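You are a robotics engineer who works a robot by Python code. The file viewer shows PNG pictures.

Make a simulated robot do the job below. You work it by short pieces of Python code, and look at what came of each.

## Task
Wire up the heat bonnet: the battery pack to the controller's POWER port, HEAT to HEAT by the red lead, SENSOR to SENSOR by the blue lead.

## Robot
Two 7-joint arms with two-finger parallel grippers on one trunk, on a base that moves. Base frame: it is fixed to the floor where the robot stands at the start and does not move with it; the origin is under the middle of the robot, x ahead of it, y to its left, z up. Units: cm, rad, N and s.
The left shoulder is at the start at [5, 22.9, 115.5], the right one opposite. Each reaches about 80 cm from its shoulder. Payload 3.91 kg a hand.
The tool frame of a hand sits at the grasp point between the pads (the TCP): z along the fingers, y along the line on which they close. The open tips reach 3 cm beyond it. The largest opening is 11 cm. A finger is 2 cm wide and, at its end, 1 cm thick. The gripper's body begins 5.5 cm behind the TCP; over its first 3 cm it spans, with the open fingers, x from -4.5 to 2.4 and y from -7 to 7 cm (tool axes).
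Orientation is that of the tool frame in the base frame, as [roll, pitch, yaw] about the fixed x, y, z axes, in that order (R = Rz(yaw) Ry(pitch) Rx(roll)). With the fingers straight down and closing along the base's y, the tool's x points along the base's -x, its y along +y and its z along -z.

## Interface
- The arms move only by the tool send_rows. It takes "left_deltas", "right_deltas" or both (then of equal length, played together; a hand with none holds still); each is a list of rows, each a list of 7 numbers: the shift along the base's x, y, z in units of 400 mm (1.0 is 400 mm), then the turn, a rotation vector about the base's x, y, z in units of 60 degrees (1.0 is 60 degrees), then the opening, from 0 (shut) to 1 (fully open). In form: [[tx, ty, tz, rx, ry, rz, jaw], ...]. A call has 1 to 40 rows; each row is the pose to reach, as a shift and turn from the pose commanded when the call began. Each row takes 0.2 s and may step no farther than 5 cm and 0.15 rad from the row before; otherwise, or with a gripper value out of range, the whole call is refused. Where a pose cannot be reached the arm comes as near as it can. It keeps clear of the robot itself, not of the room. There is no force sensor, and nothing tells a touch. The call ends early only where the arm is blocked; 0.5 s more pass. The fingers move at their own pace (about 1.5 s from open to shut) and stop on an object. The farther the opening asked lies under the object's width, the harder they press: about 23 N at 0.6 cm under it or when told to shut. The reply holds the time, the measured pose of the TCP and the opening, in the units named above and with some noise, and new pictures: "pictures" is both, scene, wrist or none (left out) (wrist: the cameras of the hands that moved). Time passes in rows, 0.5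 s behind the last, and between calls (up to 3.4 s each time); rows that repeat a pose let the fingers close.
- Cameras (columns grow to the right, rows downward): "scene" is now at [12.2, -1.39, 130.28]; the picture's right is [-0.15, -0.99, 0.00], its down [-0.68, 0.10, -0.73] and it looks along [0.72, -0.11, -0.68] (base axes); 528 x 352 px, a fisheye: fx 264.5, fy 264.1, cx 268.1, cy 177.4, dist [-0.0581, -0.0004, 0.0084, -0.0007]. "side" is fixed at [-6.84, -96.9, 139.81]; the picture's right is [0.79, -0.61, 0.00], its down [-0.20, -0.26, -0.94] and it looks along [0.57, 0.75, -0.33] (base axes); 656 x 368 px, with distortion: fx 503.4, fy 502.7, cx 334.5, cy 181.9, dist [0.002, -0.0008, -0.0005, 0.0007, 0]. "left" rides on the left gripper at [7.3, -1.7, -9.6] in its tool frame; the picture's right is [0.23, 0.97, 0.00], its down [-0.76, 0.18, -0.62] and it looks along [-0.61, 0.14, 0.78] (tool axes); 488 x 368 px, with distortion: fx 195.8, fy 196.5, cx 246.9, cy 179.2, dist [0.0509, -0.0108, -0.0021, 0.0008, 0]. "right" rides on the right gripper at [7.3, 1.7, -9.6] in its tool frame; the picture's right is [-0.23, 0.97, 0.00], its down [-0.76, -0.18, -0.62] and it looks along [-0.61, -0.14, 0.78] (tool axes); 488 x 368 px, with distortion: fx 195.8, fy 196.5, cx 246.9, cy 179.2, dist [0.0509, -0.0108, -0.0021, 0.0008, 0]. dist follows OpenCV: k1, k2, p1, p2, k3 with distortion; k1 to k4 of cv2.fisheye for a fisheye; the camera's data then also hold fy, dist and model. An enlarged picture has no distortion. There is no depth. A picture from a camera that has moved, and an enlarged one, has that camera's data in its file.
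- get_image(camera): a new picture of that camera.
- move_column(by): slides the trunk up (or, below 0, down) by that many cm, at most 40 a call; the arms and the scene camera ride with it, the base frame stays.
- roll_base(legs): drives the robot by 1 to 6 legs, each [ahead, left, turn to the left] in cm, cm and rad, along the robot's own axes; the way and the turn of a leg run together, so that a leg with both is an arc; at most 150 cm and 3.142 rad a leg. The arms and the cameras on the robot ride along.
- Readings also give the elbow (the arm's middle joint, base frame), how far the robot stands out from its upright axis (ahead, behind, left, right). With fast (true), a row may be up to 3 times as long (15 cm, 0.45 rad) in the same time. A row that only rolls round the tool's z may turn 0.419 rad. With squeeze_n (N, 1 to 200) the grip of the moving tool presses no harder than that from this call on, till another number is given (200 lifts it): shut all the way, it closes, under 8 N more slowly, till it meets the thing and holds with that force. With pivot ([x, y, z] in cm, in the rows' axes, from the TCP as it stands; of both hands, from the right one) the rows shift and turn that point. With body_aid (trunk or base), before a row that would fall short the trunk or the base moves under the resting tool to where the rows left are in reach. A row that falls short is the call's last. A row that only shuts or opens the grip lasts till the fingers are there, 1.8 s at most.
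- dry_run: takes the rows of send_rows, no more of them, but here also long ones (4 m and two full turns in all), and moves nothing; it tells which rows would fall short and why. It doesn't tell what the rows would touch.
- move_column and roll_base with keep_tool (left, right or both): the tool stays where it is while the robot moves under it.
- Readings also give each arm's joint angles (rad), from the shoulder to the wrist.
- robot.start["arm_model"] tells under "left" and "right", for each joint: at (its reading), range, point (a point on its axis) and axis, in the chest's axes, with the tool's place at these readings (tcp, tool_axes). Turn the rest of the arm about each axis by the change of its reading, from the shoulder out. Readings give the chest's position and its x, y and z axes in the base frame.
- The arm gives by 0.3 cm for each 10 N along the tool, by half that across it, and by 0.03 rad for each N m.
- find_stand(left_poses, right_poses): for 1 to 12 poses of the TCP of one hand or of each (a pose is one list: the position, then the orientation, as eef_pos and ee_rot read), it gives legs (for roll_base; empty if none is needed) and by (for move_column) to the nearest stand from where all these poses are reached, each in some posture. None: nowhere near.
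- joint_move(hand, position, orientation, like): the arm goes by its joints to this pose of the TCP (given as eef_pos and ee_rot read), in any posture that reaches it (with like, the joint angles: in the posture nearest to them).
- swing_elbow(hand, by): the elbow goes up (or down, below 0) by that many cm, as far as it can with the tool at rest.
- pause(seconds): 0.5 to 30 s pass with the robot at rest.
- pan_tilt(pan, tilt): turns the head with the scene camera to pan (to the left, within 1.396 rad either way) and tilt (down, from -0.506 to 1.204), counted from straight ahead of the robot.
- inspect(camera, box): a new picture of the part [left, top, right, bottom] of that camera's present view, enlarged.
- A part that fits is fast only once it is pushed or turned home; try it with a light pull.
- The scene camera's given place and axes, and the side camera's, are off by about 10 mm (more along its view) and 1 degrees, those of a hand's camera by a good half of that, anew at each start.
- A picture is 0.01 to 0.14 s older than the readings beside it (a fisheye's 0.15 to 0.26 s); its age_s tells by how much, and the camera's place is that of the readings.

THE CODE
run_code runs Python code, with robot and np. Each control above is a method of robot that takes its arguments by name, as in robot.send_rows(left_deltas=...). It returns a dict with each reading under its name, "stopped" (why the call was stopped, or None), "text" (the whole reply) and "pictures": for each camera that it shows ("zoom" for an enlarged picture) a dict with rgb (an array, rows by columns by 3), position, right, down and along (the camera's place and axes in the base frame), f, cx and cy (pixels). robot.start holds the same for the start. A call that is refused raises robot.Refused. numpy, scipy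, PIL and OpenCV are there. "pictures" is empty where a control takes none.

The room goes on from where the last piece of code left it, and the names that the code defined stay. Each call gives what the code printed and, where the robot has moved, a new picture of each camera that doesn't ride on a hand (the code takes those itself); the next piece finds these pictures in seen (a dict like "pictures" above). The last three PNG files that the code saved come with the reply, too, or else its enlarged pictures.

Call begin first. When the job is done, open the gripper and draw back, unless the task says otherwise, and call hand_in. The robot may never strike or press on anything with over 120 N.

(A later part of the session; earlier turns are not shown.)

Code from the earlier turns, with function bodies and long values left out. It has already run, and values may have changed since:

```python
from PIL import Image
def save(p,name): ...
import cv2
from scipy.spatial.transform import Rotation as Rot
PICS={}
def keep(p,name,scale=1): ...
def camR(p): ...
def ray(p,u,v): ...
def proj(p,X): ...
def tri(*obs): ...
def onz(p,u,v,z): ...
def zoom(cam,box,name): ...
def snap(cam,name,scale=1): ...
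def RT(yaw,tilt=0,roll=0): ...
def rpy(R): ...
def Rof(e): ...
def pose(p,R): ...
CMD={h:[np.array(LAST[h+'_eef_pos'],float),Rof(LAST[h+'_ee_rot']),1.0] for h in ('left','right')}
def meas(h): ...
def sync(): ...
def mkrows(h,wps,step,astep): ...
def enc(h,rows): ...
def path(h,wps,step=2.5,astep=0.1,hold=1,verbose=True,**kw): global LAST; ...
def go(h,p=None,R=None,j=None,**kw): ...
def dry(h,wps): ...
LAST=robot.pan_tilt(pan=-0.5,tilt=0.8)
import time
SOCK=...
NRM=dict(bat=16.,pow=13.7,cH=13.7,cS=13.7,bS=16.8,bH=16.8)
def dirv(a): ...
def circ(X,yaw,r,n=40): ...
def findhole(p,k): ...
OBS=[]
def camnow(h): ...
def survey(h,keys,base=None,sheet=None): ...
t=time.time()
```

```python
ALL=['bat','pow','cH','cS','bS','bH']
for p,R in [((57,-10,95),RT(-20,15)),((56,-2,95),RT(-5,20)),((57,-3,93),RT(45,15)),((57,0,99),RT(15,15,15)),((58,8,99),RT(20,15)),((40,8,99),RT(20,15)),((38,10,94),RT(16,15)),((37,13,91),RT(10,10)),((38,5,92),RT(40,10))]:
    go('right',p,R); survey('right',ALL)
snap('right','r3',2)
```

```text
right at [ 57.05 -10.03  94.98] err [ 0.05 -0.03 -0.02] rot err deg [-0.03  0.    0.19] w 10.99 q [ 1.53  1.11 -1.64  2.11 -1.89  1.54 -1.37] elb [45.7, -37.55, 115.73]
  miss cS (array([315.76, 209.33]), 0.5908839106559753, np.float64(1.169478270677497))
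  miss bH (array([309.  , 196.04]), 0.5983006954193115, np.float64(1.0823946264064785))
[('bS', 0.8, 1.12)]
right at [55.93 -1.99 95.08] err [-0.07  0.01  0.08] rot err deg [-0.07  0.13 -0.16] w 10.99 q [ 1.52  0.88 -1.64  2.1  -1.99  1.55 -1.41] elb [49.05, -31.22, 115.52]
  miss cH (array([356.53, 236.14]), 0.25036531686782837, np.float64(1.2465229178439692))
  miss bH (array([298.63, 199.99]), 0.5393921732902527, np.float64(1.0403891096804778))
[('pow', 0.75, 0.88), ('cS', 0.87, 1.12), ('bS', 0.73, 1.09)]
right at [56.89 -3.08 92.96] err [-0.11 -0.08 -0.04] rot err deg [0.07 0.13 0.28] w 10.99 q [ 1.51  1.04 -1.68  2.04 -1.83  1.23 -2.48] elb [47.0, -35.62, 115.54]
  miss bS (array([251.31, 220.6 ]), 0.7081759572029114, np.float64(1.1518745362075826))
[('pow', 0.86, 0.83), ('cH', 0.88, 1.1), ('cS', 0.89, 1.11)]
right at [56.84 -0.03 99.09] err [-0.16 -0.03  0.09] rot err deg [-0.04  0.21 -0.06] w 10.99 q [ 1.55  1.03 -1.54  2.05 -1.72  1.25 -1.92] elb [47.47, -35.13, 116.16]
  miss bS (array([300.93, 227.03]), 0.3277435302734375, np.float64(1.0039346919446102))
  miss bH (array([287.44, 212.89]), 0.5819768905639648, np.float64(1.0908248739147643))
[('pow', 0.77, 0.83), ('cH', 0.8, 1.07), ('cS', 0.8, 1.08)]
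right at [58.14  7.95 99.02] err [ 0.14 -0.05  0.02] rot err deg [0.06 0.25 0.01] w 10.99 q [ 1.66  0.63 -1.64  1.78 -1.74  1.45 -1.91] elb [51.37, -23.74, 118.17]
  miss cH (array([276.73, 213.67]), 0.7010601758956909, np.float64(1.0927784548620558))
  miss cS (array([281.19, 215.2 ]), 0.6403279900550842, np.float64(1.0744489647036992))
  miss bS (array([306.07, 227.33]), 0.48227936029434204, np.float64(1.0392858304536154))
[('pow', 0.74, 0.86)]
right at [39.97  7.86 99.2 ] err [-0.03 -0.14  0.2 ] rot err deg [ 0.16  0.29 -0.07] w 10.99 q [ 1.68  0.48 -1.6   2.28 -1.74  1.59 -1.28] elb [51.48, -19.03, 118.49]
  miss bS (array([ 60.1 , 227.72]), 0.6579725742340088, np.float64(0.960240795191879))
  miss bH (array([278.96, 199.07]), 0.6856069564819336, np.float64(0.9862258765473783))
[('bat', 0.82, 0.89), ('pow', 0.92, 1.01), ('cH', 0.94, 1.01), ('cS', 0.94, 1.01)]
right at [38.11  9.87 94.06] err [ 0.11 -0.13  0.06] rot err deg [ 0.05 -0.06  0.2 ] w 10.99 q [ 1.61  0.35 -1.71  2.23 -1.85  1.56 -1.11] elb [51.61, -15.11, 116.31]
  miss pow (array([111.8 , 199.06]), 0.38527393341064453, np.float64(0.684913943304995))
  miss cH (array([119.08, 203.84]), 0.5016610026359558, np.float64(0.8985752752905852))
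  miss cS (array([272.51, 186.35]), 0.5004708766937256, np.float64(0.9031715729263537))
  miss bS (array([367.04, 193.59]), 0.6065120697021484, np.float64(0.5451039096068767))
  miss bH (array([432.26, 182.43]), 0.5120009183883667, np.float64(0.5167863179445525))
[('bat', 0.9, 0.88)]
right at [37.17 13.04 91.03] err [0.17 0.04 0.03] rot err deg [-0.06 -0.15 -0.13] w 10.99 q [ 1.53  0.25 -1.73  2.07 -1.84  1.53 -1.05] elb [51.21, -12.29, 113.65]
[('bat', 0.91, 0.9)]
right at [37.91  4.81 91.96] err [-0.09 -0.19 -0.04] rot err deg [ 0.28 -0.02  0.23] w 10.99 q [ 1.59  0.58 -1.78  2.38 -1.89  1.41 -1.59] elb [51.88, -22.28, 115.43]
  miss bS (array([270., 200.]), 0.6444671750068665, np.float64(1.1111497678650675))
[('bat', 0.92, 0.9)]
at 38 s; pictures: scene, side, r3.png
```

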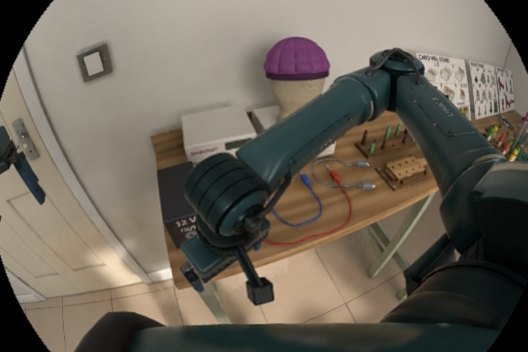

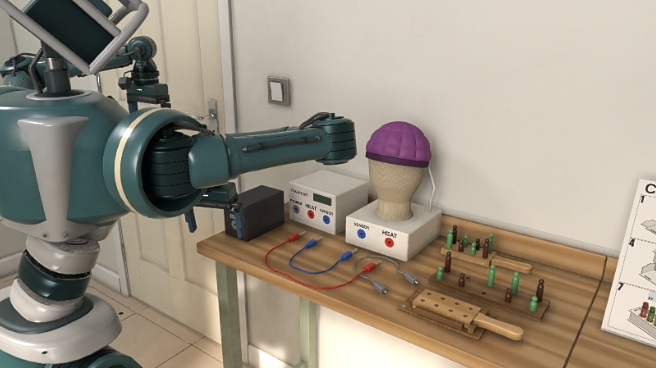

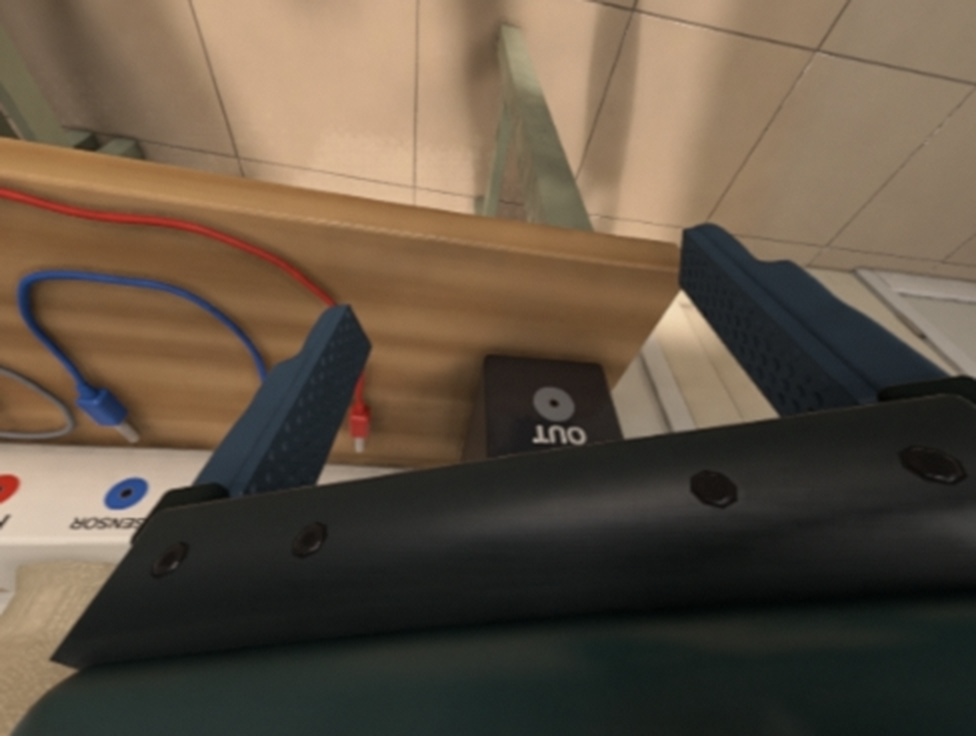

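```python
from scipy.optimize import least_squares
def orth(M):
    U,_,V=np.linalg.svd(M); return U@V
def nominal(h):
    O=[o for o in OBS if o['h']==h]
    t=np.array([o['tool'][1].T@(o['z']['position']-o['tool'][0]) for o in O]); Rm=orth(np.mean([o['tool'][1].T@camR(o['z']) for o in O],0))
    return t.mean(0),Rm,t.std(0)
t0,Rm0,sd=nominal('right'); print(t0,sd); print(Rm0)
def blend(o,w):
    p=o['cmd'][0]*w+o['tool'][0]*(1-w); R=Rot.from_rotvec(w*Rot.from_matrix(o['cmd'][1]@o['tool'][1].T).as_rotvec()).as_matrix()@o['tool'][1]; return p,R
def ba(w,O=None):
    O=O or [o for o in OBS if o['h']=='right']
    def res(x):
        t=t0+x[:3];Rm=Rot.from_rotvec(x[3:6]).as_matrix()@Rm0;S=x[6:].reshape(-1,3);r=[]
        for o in O:
            p,R=blend(o,w); c=(R@Rm).T@(S[ALL.index(o['k'])]-(p+R@t)); z=o['z']
            d=np.array([(o['uv'][0]-z['cx'])/z['f'],(o['uv'][1]-z['cy'])/z['f'],1]); d/=np.linalg.norm(d)
            r+=list(c-d*(c@d))
        return np.r_[r,x[:3]/0.5*0.05,x[3:6]/0.01*0.05]
    s=least_squares(res,np.r_[np.zeros(6),np.array([SOCK[k] for k in ALL]).ravel()])
    r=s.fun[:-6].reshape(-1,3); print('w',w,'rms',np.sqrt((r**2).sum(1).mean()).round(3),'dt',s.x[:3],'dr',np.degrees(s.x[3:6])); print(s.x[6:].reshape(-1,3))
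    return s.x,r
for w in (0,0.5,1): x,r=ba(w)
print(np.linalg.norm(r,axis=1))
```

```text
[ 7.27  1.68 -9.54] [0.07 0.11 0.08]
[[-0.23 -0.76 -0.61]
 [ 0.97 -0.18 -0.14]
 [-0.   -0.62  0.78]]
w 0 rms 1.412 dt [-0.58  0.39 -1.41] dr [ 0.17 -2.4   2.52]
[[ 46.87  13.61  88.54]
 [ 62.38   9.55  91.62]
 [ 68.78   6.33  87.6 ]
 [ 69.48   3.21  87.57]
 [ 69.57 -10.2   88.54]
 [ 71.31 -17.96  88.43]]
w 0.5 rms 1.414 dt [-0.58  0.31 -1.32] dr [ 0.01 -2.46  2.61]
[[ 46.86  13.58  88.48]
 [ 62.53   9.57  91.48]
 [ 68.95   6.36  87.51]
 [ 69.65   3.21  87.45]
 [ 69.56 -10.25  88.48]
 [ 71.17 -17.97  88.44]]
w 1 rms 1.418 dt [-0.58  0.22 -1.24] dr [-0.15 -2.51  2.7 ]
[[ 46.84  13.54  88.42]
 [ 62.68   9.58  91.34]
 [ 69.12   6.38  87.41]
 [ 69.82   3.21  87.33]
 [ 69.55 -10.3   88.42]
 [ 71.03 -17.99  88.45]]
[3.87 0.63 0.28 0.18 1.58 1.11 0.8  0.2  0.35 0.36 0.42 2.21 0.63 0.2  0.3  0.48 1.03 1.02 0.1  0.54 2.34 0.3  0.77 1.4  1.31 2.37 0.22 2.58 0.75
 3.9  0.13 0.2  0.14]
at 38 s; pictures: none, as the robot has not moved
```

```python
t=np.array([o['cmd'][1].T@(o['z']['position']-o['cmd'][0]) for o in OBS]); print(t.mean(0),t.std(0))
for o in OBS:
    O,d=ray(o['z'],*o['uv']); ds={k:np.linalg.norm(np.cross(np.array(SOCK[k])-O,d)) for k in ALL}; kb=min(ds,key=ds.get)
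    print(o['k'],kb,round(ds[kb],2),o['uv'],o['z']['position']-(o['cmd'][0]+o['cmd'][1]@np.array([7.3,1.7,-9.6])), o['tool'][0]-o['cmd'][0]); o['k']=kb
```

```text
[ 7.26  1.61 -9.56] [0.12 0.12 0.12]
cH cS 0.63 [ 43.46 238.81] [ 0.2   0.08 -0.13] [ 0.22 -0.04 -0.27]
cS cS 0.63 [269.44 197.5 ] [ 0.2   0.08 -0.13] [ 0.22 -0.04 -0.27]
bS bS 1.04 [285.2  204.11] [ 0.2   0.08 -0.13] [ 0.22 -0.04 -0.27]
bH bH 1.07 [290.4  206.44] [ 0.2   0.08 -0.13] [ 0.22 -0.04 -0.27]
cH cH 0.69 [271.42 202.06] [-0.08 -0.11 -0.18] [-0.07 -0.08 -0.09]
cS cS 0.76 [274.6  205.29] [-0.08 -0.11 -0.18] [-0.07 -0.08 -0.09]
pow pow 0.23 [237.32 193.67] [ 0.05 -0.22  0.19] [0.07 0.05 0.23]
cS cS 0.2 [250.01 201.08] [ 0.05 -0.22  0.19] [0.07 0.05 0.23]
bS bS 0.61 [271.03 204.21] [ 0.05 -0.22  0.19] [0.07 0.05 0.23]
bS bS 0.38 [266.55 200.73] [ 0.09 -0.37 -0.13] [ 0.08 -0.22 -0.07]
bH bH 0.56 [265.79 198.79] [ 0.09 -0.37 -0.13] [ 0.08 -0.22 -0.07]
cH cS 0.54 [ 62.2  159.93] [ 0.22  0.07 -0.01] [0.07 0.07 0.  ]
cS cS 0.54 [228.48 195.9 ] [ 0.22  0.07 -0.01] [0.07 0.07 0.  ]
bS bS 0.47 [231.23 209.71] [ 0.22  0.07 -0.01] [0.07 0.07 0.  ]
bH bH 0.53 [233.49 217.27] [ 0.22  0.07 -0.01] [0.07 0.07 0.  ]
bS bS 1.44 [317.14 198.27] [ 0.12 -0.02 -0.07] [ 0.05 -0.03 -0.02]
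pow pow 0.58 [287.71 200.95] [0.1  0.15 0.05] [-0.07  0.01  0.08]
cS cS 0.98 [295.87 198.46] [0.1  0.15 0.05] [-0.07  0.01  0.08]
bS bS 1.44 [302.25 197.04] [0.1  0.15 0.05] [-0.07  0.01  0.08]
pow pow 0.4 [228.77 188.53] [ 0.08 -0.06 -0.13] [-0.11 -0.08 -0.04]
cH cH 0.3 [233.46 195.89] [ 0.08 -0.06 -0.13] [-0.11 -0.08 -0.04]
cS cS 0.36 [230.61 199.8 ] [ 0.08 -0.06 -0.13] [-0.11 -0.08 -0.04]
pow pow 0.46 [257.89 203.5 ] [-0.11 -0.09 -0.06] [-0.16 -0.03  0.09]
cH cH 0.57 [266.86 203.02] [-0.11 -0.09 -0.06] [-0.16 -0.03  0.09]
cS cS 0.65 [269.01 208.94] [-0.11 -0.09 -0.06] [-0.16 -0.03  0.09]
pow pow 0.75 [270.93 210.81] [ 0.28 -0.03  0.08] [ 0.14 -0.05  0.02]
bat bat 0.39 [267.   191.94] [ 0.02 -0.17  0.12] [-0.03 -0.14  0.2 ]
pow cH 0.78 [114.44 206.41] [ 0.02 -0.17  0.12] [-0.03 -0.14  0.2 ]
cH cH 0.78 [268.53 189.02] [ 0.02 -0.17  0.12] [-0.03 -0.14  0.2 ]
cS cH 0.78 [429.4  177.01] [ 0.02 -0.17  0.12] [-0.03 -0.14  0.2 ]
bat bat 0.52 [272.37 184.7 ] [ 0.15 -0.02 -0.09] [ 0.11 -0.13  0.06]
bat bat 0.68 [285.04 190.26] [ 0.15 -0.03 -0.03] [0.17 0.04 0.03]
bat bat 0.14 [244.22 183.29] [-0.08 -0.29 -0.15] [-0.09 -0.19 -0.04]
at 38 s; pictures: none, as the robot has not moved
```

```python
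for w in (0,0.5,1): x,r=ba(w)
# using the picture's own pose
for o in OBS:
    Rt=orth(camR(o['z']))@Rm0.T; o['tool_meas']=o['tool']; o['tool']=(o['z']['position']-Rt@np.array([7.3,1.7,-9.6]),Rt)
t0=np.array([7.3,1.7,-9.6])
for w in (0,0.3,0.6): x,r=ba(w)
print(np.linalg.norm(r,axis=1))
```

```text
w 0 rms 0.042 dt [-0.54 -0.6   0.29] dr [ 0.13 -0.18  0.24]
[[ 46.74  13.14  86.18]
 [ 65.27  12.44  86.27]
 [ 66.59   7.16  86.22]
 [ 67.86   1.8   86.23]
 [ 69.68 -10.45  86.23]
 [ 72.05 -18.08  86.16]]
w 0.5 rms 0.053 dt [-0.6  -0.7   0.34] dr [-0.02 -0.17  0.3 ]
[[ 46.76  13.11  86.15]
 [ 65.45  12.47  86.17]
 [ 66.82   7.2   86.08]
 [ 67.99   1.79  86.18]
 [ 69.67 -10.49  86.22]
 [ 71.91 -18.09  86.23]]
w 1 rms 0.102 dt [-0.65 -0.79  0.39] dr [-0.18 -0.16  0.37]
[[ 46.78  13.09  86.13]
 [ 65.64  12.49  86.07]
 [ 67.06   7.25  85.95]
 [ 68.13   1.77  86.13]
 [ 69.65 -10.53  86.21]
 [ 71.77 -18.09  86.3 ]]
w 0 rms 0.084 dt [-0.44 -0.37  0.27] dr [ 0.21 -0.3   0.46]
[[ 46.63  13.27  86.15]
 [ 65.33  12.64  86.2 ]
 [ 66.54   7.25  86.15]
 [ 67.86   1.97  86.23]
 [ 69.85 -10.33  86.11]
 [ 72.15 -18.05  86.09]]
w 0.3 rms 0.067 dt [-0.51 -0.5   0.32] dr [ 0.1  -0.26  0.43]
[[ 46.68  13.22  86.15]
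 [ 65.42  12.59  86.16]
 [ 66.69   7.25  86.1 ]
 [ 67.94   1.91  86.2 ]
 [ 69.79 -10.39  86.14]
 [ 72.03 -18.07  86.16]]
w 0.6 rms 0.07 dt [-0.59 -0.63  0.38] dr [-0.01 -0.21  0.41]
[[ 46.72  13.16  86.14]
 [ 65.52  12.55  86.12]
 [ 66.85   7.25  86.03]
 [ 68.02   1.85  86.17]
 [ 69.73 -10.45  86.17]
 [ 71.92 -18.08  86.22]]
[0.1  0.1  0.06 0.04 0.06 0.04 0.09 0.14 0.14 0.12 0.09 0.01 0.02 0.03 0.08 0.06 0.06 0.03 0.08 0.08 0.09 0.03 0.03 0.03 0.05 0.07 0.06 0.03 0.03
 0.03 0.07 0.06 0.07]
at 38 s; pictures: none, as the robot has not moved
```

```python
for o in OBS: o['tool']=o['tool_meas']
x,r=ba(0.15)
MOUNT={'right':(t0+x[:3],Rot.from_rotvec(x[3:6]).as_matrix()@Rm0)}
for k,s in zip(ALL,x[6:].reshape(-1,3)): SOCK[k]=s
print(MOUNT)
def fix(p,h):
    if h in MOUNT:
        P,R=meas(h); t,Rm=MOUNT[h]; Rc=R@Rm; p=dict(p); p['position']=P+R@t; p['right'],p['down'],p['along']=Rc.T; p['tool']=(P,R)
    return p
def zoom(cam,box,name):
    p=fix(robot.inspect(camera=cam,box=[int(b) for b in box])['pictures']['zoom'],cam); keep(p,name); return p
def snap(cam,name,scale=1):
    p=fix(robot.get_image(camera=cam)['pictures'][cam],cam); keep(p,name,scale); return p
from PIL import ImageDraw
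def mark(name,pts=(),lines=(),scale=2,out=None):
    p=PICS[name]; im=Image.fromarray(np.asarray(p['rgb']).astype(np.uint8)); im=im.resize((im.width*scale,im.height*scale),Image.LANCZOS); d=ImageDraw.Draw(im)
    f=lambda X:(np.array(proj(p,X))+0.5)*scale-0.5
    for X in pts:
        u,v=f(X); d.line([u-6,v,u+6,v],fill=(0,255,0)); d.line([u,v-6,u,v+6],fill=(0,255,0))
    for a,b in lines: d.line([*f(a),*f(b)],fill=(255,255,0))
    im.save((out or name)+'.png')
def T2W(h,v): P,R=meas(h); return P+R@np.array(v,float)
def fingermarks(h):
    w=LAST[h+'_gripper_width']/2
    return [T2W(h,(a,s*w,3)) for a in(-1,1) for s in(-1,1)]
go('right',(40,0,97),RT(15,15))
zoom('right',[140,130,222,192],'f1'); mark('f1',fingermarks('right'))
zoom('right',[310,95,392,157],'f2'); mark('f2',fingermarks('right'))
go('right',j=0.15,hold=6)
zoom('right',[215,105,325,187],'f3'); mark('f3',fingermarks('right'))
```

```text
w 0.15 rms 0.037 dt [-0.59 -0.65  0.37] dr [ 0.09 -0.17  0.26]
[[ 46.74  13.13  86.18]
 [ 65.32  12.45  86.24]
 [ 66.66   7.17  86.18]
 [ 67.9    1.8   86.22]
 [ 69.67 -10.46  86.23]
 [ 72.01 -18.09  86.19]]
{'right': (array([ 6.71,  1.05, -9.23]), array([[-0.23, -0.76, -0.61],
       [ 0.97, -0.18, -0.14],
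       [-0.  , -0.63,  0.78]]))}
right at [39.97  0.01 96.99] err [-0.03  0.01 -0.01] rot err deg [0.23 0.11 0.11] w 10.99 q [ 1.69  0.73 -1.69  2.51 -1.79  1.56 -1.22] elb [50.78, -26.93, 117.96]
right at [39.99  0.01 97.01] err [-0.01  0.01  0.01] rot err deg [0.13 0.08 0.08] w 1.69 q [ 1.69  0.73 -1.69  2.51 -1.79  1.56 -1.22] elb [50.78, -26.93, 117.96]
at 42 s; pictures: scene, side, f1.png, f2.png, f3.png
```

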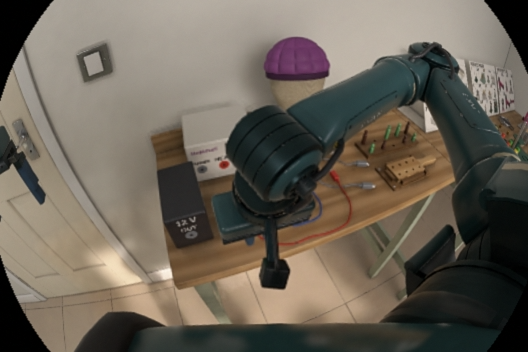

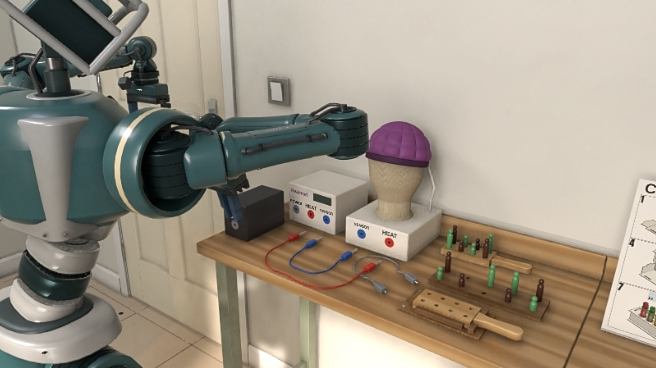

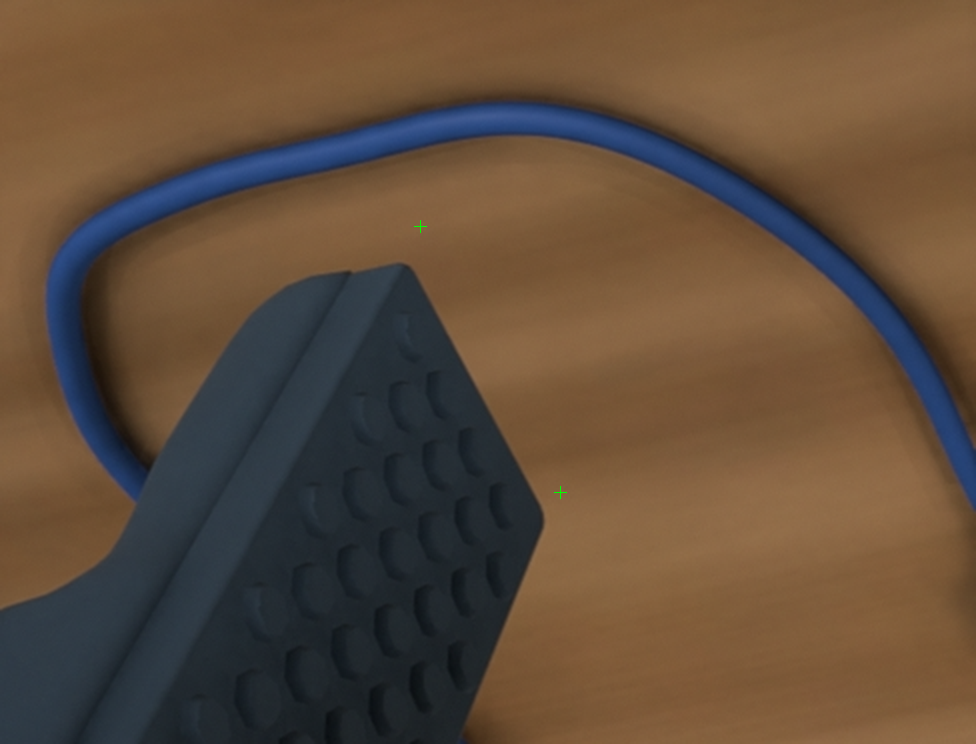

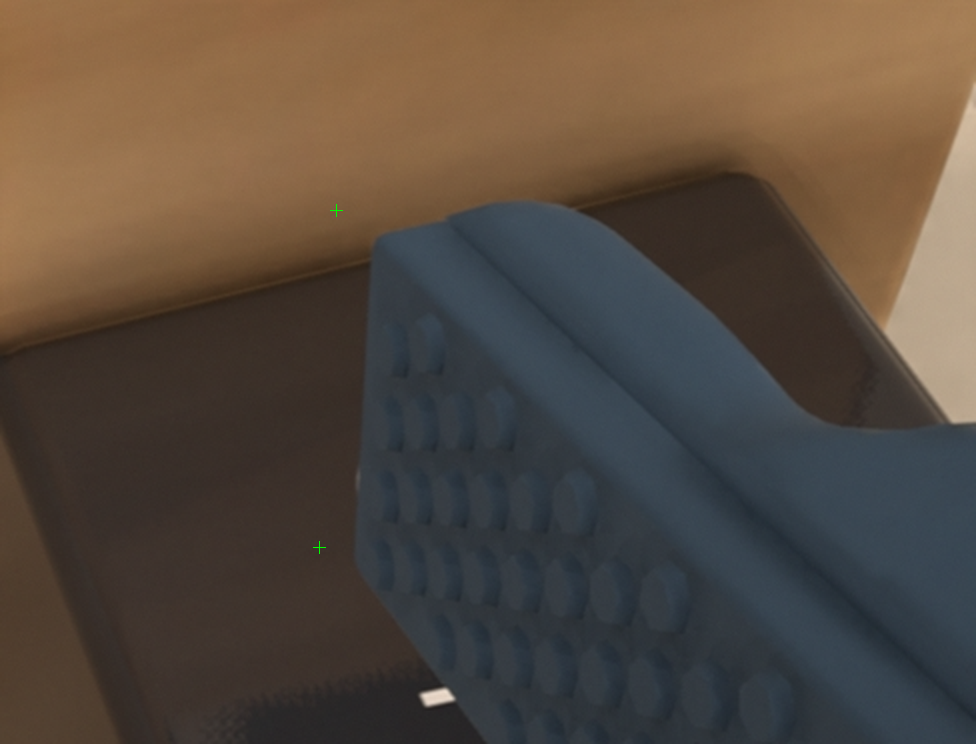

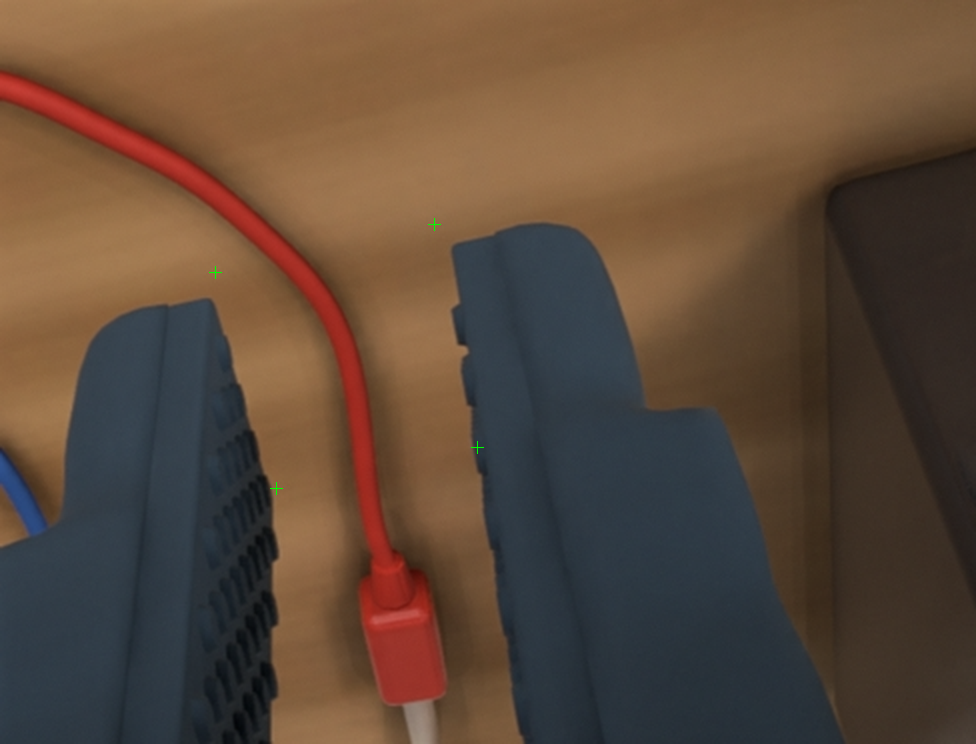

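```python
ZT=82.0
def ortho(name,x0,x1,y0,y1,z=None,s=16,out='o',grid=5):
    p=PICS[name]; z=ZT+0.3 if z is None else z
    xs=x1-np.arange(int((x1-x0)*s))/s; ys=y1-np.arange(int((y1-y0)*s))/s
    X,Y=np.meshgrid(xs,ys,indexing='ij'); W=np.c_[X.ravel(),Y.ravel(),np.full(X.size,z)]
    uv=proj(p,W).reshape(X.shape+(2,)).astype(np.float32)
    im=cv2.remap(np.asarray(p['rgb']).astype(np.uint8),uv[...,0],uv[...,1],cv2.INTER_CUBIC)
    im=Image.fromarray(im); d=ImageDraw.Draw(im,'RGBA')
    for x in range(int(np.ceil(x0/grid))*grid,int(x1)+1,grid): d.line([0,(x1-x)*s,im.width,(x1-x)*s],fill=(255,255,255,70)); d.text((2,(x1-x)*s),str(x),fill=(255,255,0))
    for y in range(int(np.ceil(y0/grid))*grid,int(y1)+1,grid): d.line([(y1-y)*s,0,(y1-y)*s,im.height],fill=(255,255,255,70)); d.text(((y1-y)*s+2,2),str(y),fill=(255,255,0))
    im.save(out+'.png')
go('right',(60,-10,104),RT(15,-5),j=1.0)
snap('right','m1',2); ortho('m1',38,76,-38,20)
zoom('right',[150,20,400,208],'m2')
```

```text
right at [ 59.85 -10.2  104.  ] err [-0.15 -0.2   0.  ] rot err deg [ 0.04 -0.01  0.27] w 11.0 q [ 1.77  1.04 -1.59  1.74 -1.38  1.75 -2.28] elb [47.0, -35.83, 118.79]
at 45 s; pictures: scene, side, m1.png, o.png, m2.png
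```

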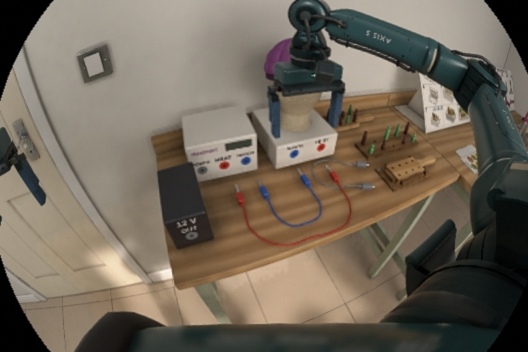

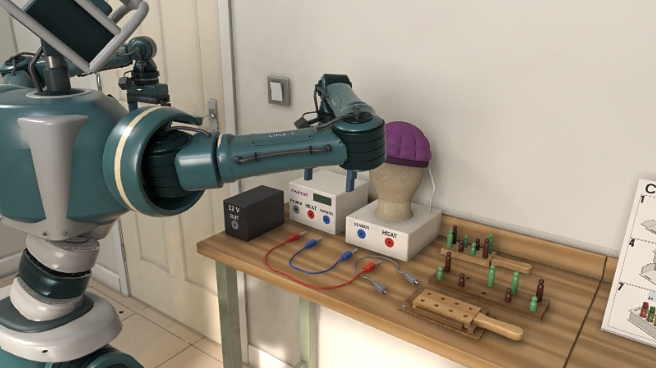

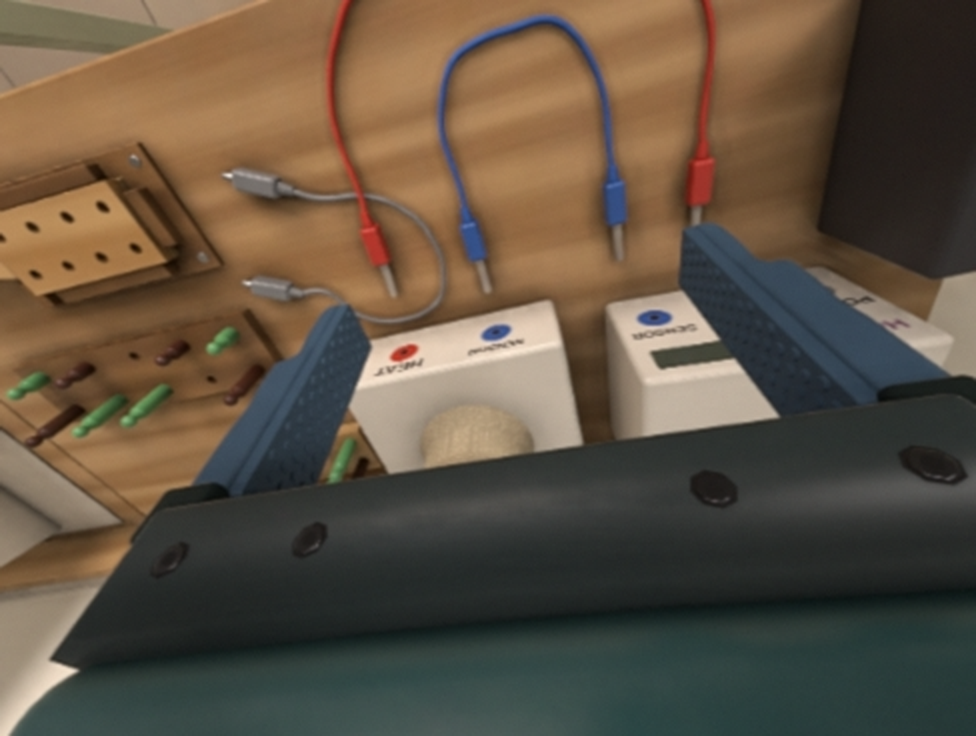

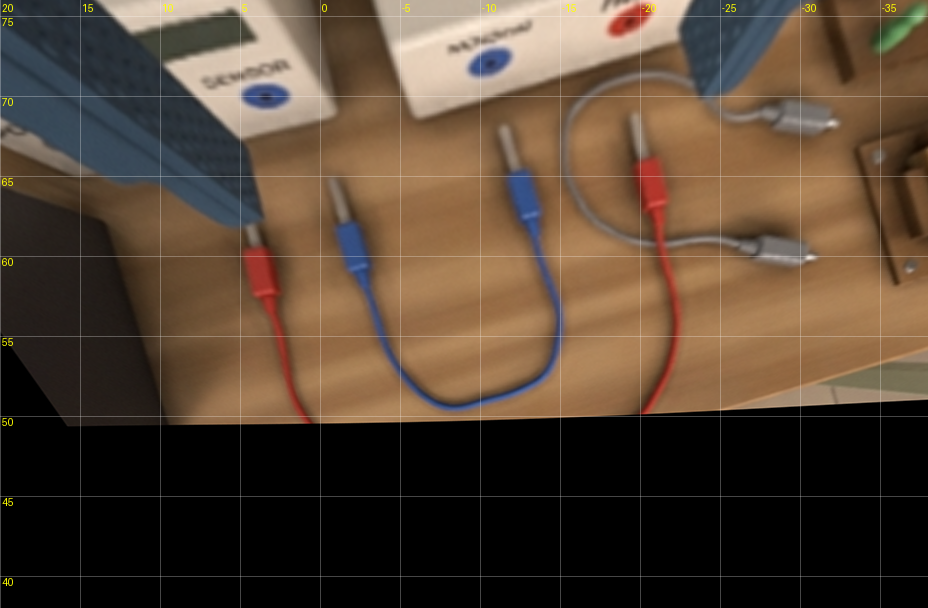

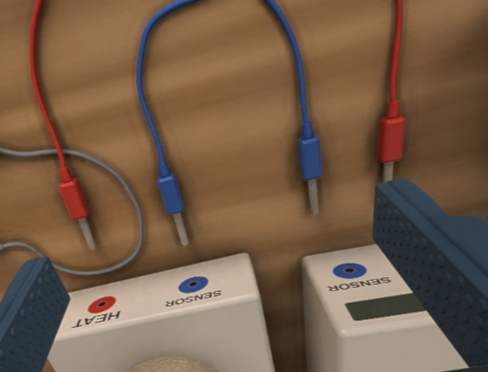

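```python
def zat(h,X,name,half=41):
    P,R=meas(h); t,Rm=MOUNT[h]; Rc=R@Rm
    p=dict(position=P+R@t,right=Rc[:,0],down=Rc[:,1],along=Rc[:,2],f=195.8,fy=196.5,cx=246.9,cy=179.2,dist=np.array([0.0509,-0.0108,-0.0021,0.0008,0]))
    u,v=proj(p,X); hv=half*368/488
    u=np.clip(u,half,488-half); v=np.clip(v,hv,368-hv)
    return zoom(h,[round(u-half),round(v-hv),round(u+half),round(v+hv)],name)
def big(name,s=2):
    mark(name,scale=s)
go('right',(60,-20,93),RT(10,10))
zat('right',(65.3,-20.4,82.7),'p1'); big('p1')
go('right',(60,-25,93),RT(-60,5))
zat('right',(65.3,-20.4,82.7),'p2',50); big('p2')
zat('right',(60.3,-28.5,82.7),'p3'); big('p3')
```

```text
right at [ 60.04 -19.92  93.05] err [0.04 0.08 0.05] rot err deg [-0.33  0.03  0.29] w 11.0 q [ 1.55  1.43 -1.68  2.   -1.76  1.34 -2.31] elb [39.01, -43.98, 115.16]
right at [ 59.95 -25.01  93.1 ] err [-0.05 -0.01  0.1 ] rot err deg [-0.    0.04  0.26] w 11.0 q [ 1.49  1.45 -1.6   1.89 -1.7   1.5  -1.24] elb [38.23, -44.89, 115.08]
at 50 s; pictures: scene, side, p1.png, p2.png, p3.png
```

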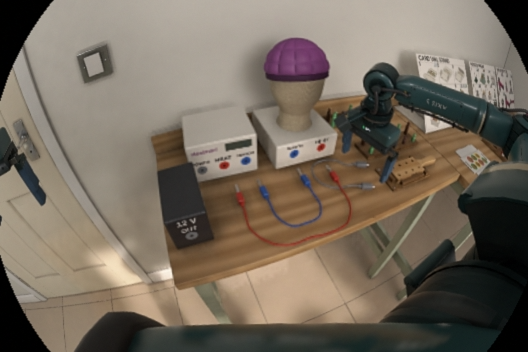

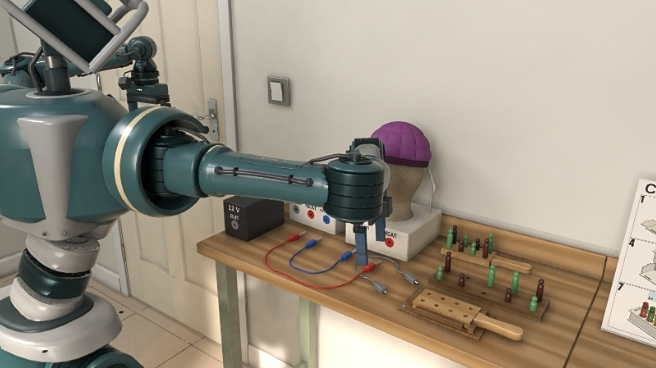

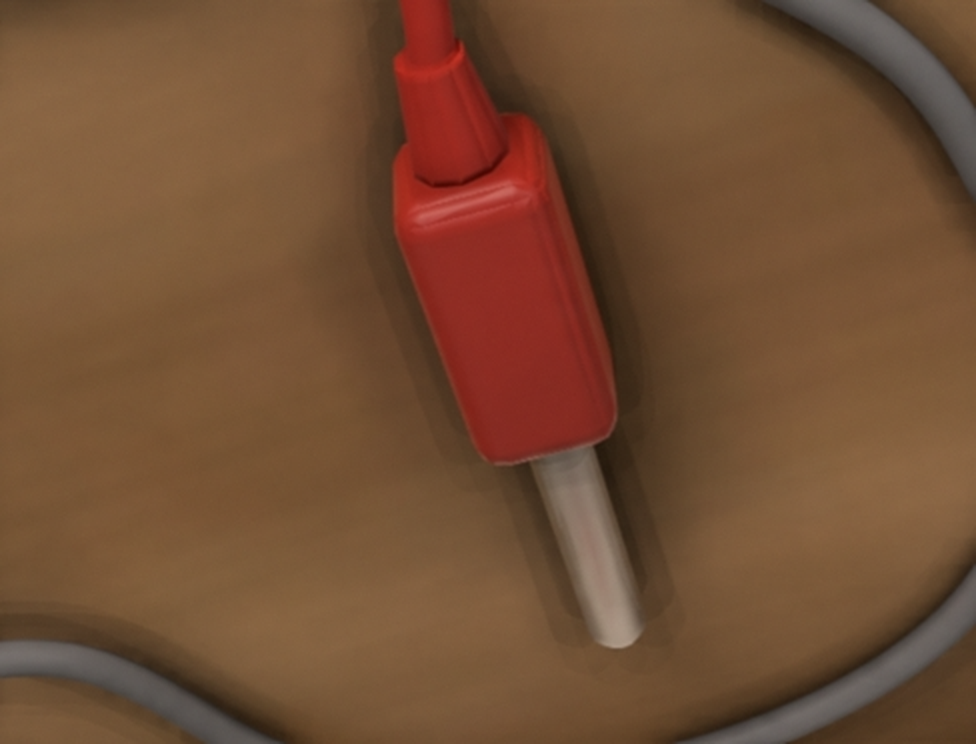

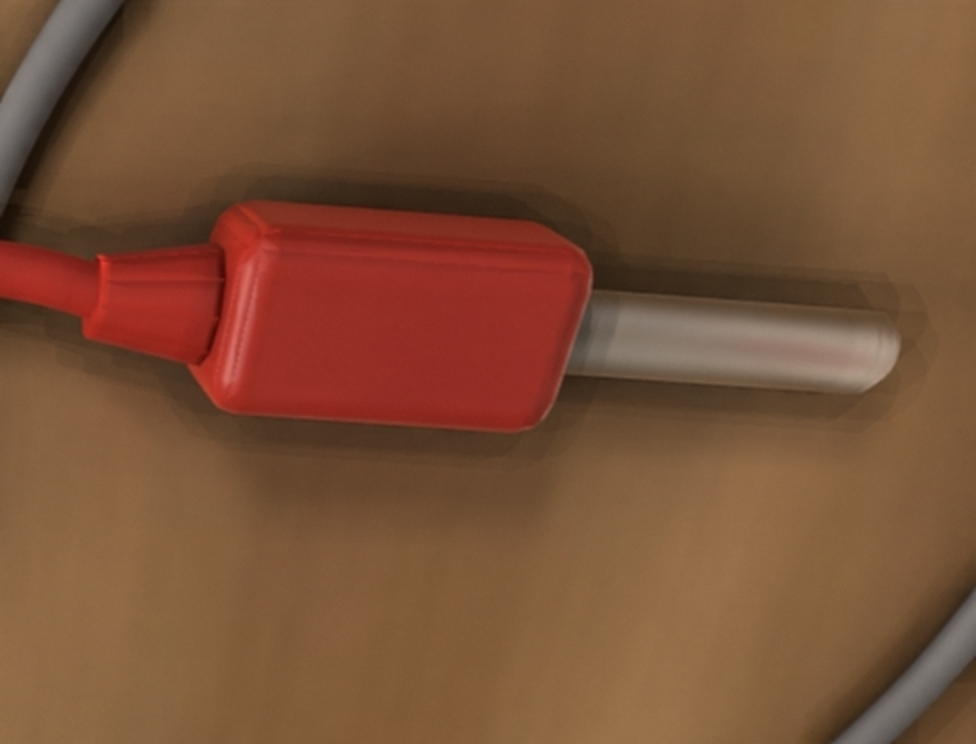

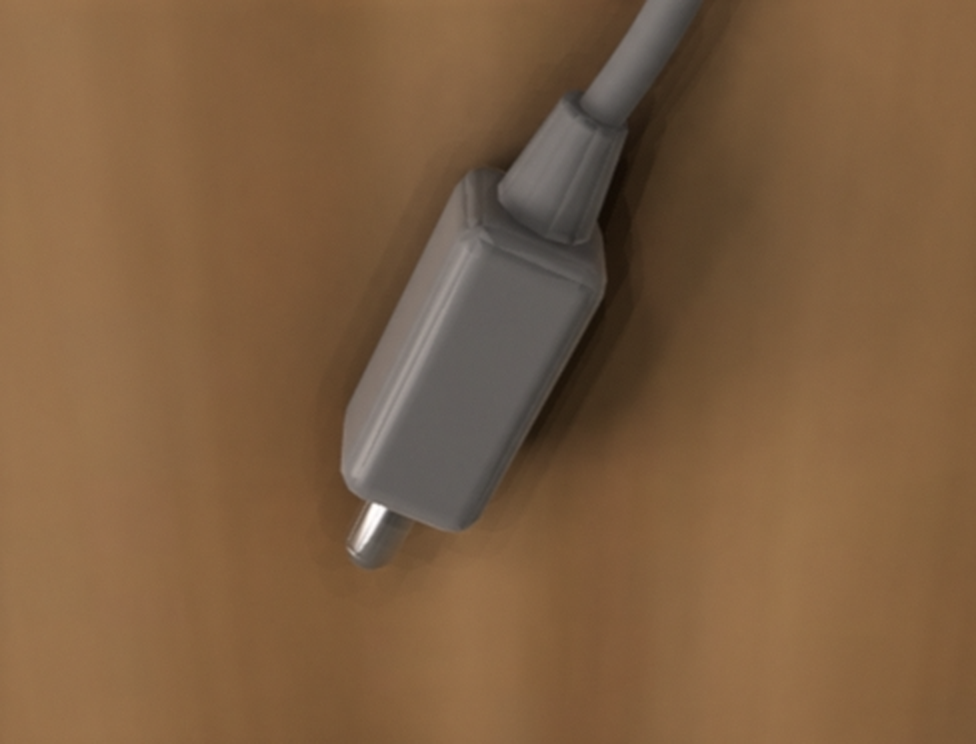

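```python
H=lambda u,v,s=2:((u+0.5)/s-0.5,(v+0.5)/s-0.5)
print(tri(('p1',*H(429,58)),('p2',*H(95,295))),tri(('p1',*H(616,628)),('p2',*H(878,352))))
def sd_box(q,b,r):
    d=np.abs(q)-(np.array(b)-r); return np.linalg.norm(np.maximum(d,0),axis=-1)+np.minimum(d.max(-1),0)-r
def sd_cyl(q,x0,x1,rad,r=0.08):
    d=np.stack([np.hypot(q[...,1],q[...,2])-(rad-r),np.abs(q[...,0]-(x0+x1)/2)-((x1-x0)/2-r)],-1); return np.linalg.norm(np.maximum(d,0),axis=-1)+np.minimum(d.max(-1),0)-r
def rays(name,pts,s=2):
    o=[ray(name,*H(u,v,s)) for u,v in pts]; return np.array([a for a,b in o]),np.array([b for a,b in o])
def tang(O,D,C,R,dim,part):
    L,W,Hh,PL,PR=dim
    t0=((C-O)*D).sum(1); ts=t0[:,None]+np.linspace(-4,4,401)
    q=((O[:,None]+D[:,None]*ts[...,None])-C)@R
    if part=='body': return sd_box(q,(L/2,W/2,Hh/2),0.2).min(1)
    if part=='pin': return sd_cyl(q,0,L/2+PL,PR).min(1)
def Rp(yaw,pitch=0,roll=0): return Rot.from_euler('ZYX',[yaw,-pitch,roll],degrees=True).as_matrix()
D_=[('p1','body',[(393,180),(396,228),(440,350),(476,450),(500,465),(600,442),(617,415),(612,360),(580,250),(545,135),(520,114)]),
('p1','pin',[(540,483),(570,570),(592,632),(618,648),(642,625),(620,535),(598,460)]),
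('p2','body',[(250,201),(400,211),(530,221),(580,248),(592,275),(560,390),(530,429),(380,422),(232,413),(200,382),(220,218)]),
('p2','pin',[(620,292),(750,302),(870,311),(901,345),(885,378),(855,393),(720,386),(590,376)])]
RS=[(rays(n,p),part) for n,part,p in D_]
f=lambda x:np.concatenate([tang(*r,x[:3],Rp(x[3]),x[4:],part) for r,part in RS])
s=least_squares(f,[64.3,-20.6,82.7,9,2.8,1.4,1.4,2.8,0.3],diff_step=1e-4,x_scale=[1,1,1,20,1,1,1,1,1]); print(s.x,s.fun.std()); r2fit=s.x
zc=s.x[2]; print('table',zc-s.x[6]/2)
D_=[('p3','body',[(470,170),(430,250),(380,343),(345,412),(341,465),(355,493),(440,528),(470,527),(520,447),(570,358),(606,285),(602,245)]),('p3','pin',[(366,506),(348,540),(352,560),(370,570),(388,560),(406,530)])]
RS=[(rays(n,p),part) for n,part,p in D_]
zt=zc-s.x[6]/2
f=lambda x:np.concatenate([tang(*r,np.array([x[0],x[1],zt+x[4]/2]),Rp(x[2]),(x[3],x[4],x[4],x[5],x[6]),part) for r,part in RS])
s=least_squares(f,[60.3,-28.5,-98,3,1.5,1.2,0.25],diff_step=1e-4,x_scale=[1,1,20,1,1,1,1]); print(s.x,s.fun.std())
```

```text
(array([ 61.6 , -20.77,  83.47]), [0.01, 0.01]) (array([ 68.25, -19.3 ,  83.17]), [0.01, 0.01])
[ 63.99 -20.24  83.38  12.99   2.86   1.33   1.25   2.83   0.29] 0.018702826716355533
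table 82.75332320204424
[ 60.02 -27.97 -99.17   2.84   1.31   0.92   0.21] 0.010873590382397498
at 50 s; pictures: none, as the robot has not moved
```

```python
def refix(name,tool,h='right'):
    P,R=tool; t,Rm=MOUNT[h]; Rc=R@Rm; p=PICS[name]; p['position']=P+R@t; p['right'],p['down'],p['along']=Rc.T
for n in('z1','z2','z3','r2'): refix(n,OBS[0]['tool'])
print('r2 tip',tri(('z3',424,249),('p1',*H(616,628)),('p2',*H(878,352)),('m2',91,246)))
print('b1 tip',tri(('z2',122,333),('m2',315,211)))
print('b1 tail',tri(('z2',52,99),('m2',307,124)))
print('r1 tail',tri(('z2',350,20),('m2',393,104),('f3',*H(385,560))))
print('g2 tail',tri(('z3',64,96),('p3',*H(598,108)),('m1',*H(297,192))))
print('g2 tip',tri(('p3',*H(364,552)),('m1',*H(224,176))))
# bottom edge of controller / bonnet base on their face planes
def onplane(p,u,v,X,yaw):
    o,d=ray(p,u,v); n=dirv(yaw); return o+d*((np.array(X)-o)@n)/(d@n)
print(onplane('z1',100,69,SOCK['cH'],13.6),onplane('z1',400,15,SOCK['cH'],13.6),onplane('m2',200,260,SOCK['bS'],17))
for a,b in(('pow','cS'),('bS','bH')):
    d=SOCK[a]-SOCK[b]; print(np.degrees(np.arctan2(d[1],d[0]))-90)
```

```text
r2 tip (array([ 68.45, -19.35,  82.8 ]), [0.13, 0.12, 0.03, 0.17])
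b1 tip (array([64.52, -0.87, 82.85]), [0.05, 0.05])
b1 tail (array([58.19, -2.76, 82.57]), [0.02, 0.02])
r1 tail (array([56.62,  2.96, 82.71]), [0.1, 0.05, 0.06])
g2 tail (array([ 60.59, -25.77,  82.76]), [0.05, 0.09, 0.14])
g2 tip (array([ 59.3 , -28.59,  85.9 ]), [0.03, 0.03])
[67.8   2.44 82.42] [66.03  9.76 82.58] [ 69.54 -10.01  82.4 ]
13.598653136666215
17.041614162533833
at 50 s; pictures: none, as the robot has not moved
```

```python
path('right',[((56,-21,93),RT(13,10),None),((55,-21,89),RT(13,35),None)])
zat('right',(65.3,-20.2,82.8),'p4'); big('p4')
zat('right',(60.3,-28.,82.8),'p5'); big('p5')
survey('right',['bS','bH'])
snap('right','p6',2);
```

```text
right at [ 54.94 -21.15  89.05] err [-0.06 -0.15  0.05] rot err deg [-0.24 -0.12  0.09] w 11.0 q [ 1.24  1.7  -1.74  2.38 -2.53  0.91 -1.91] elb [31.49, -48.33, 115.62]
[('bS', 0.75, 1.17), ('bH', 0.78, 1.15)]
at 54 s; pictures: scene, side, p4.png, p5.png, p6.png
```

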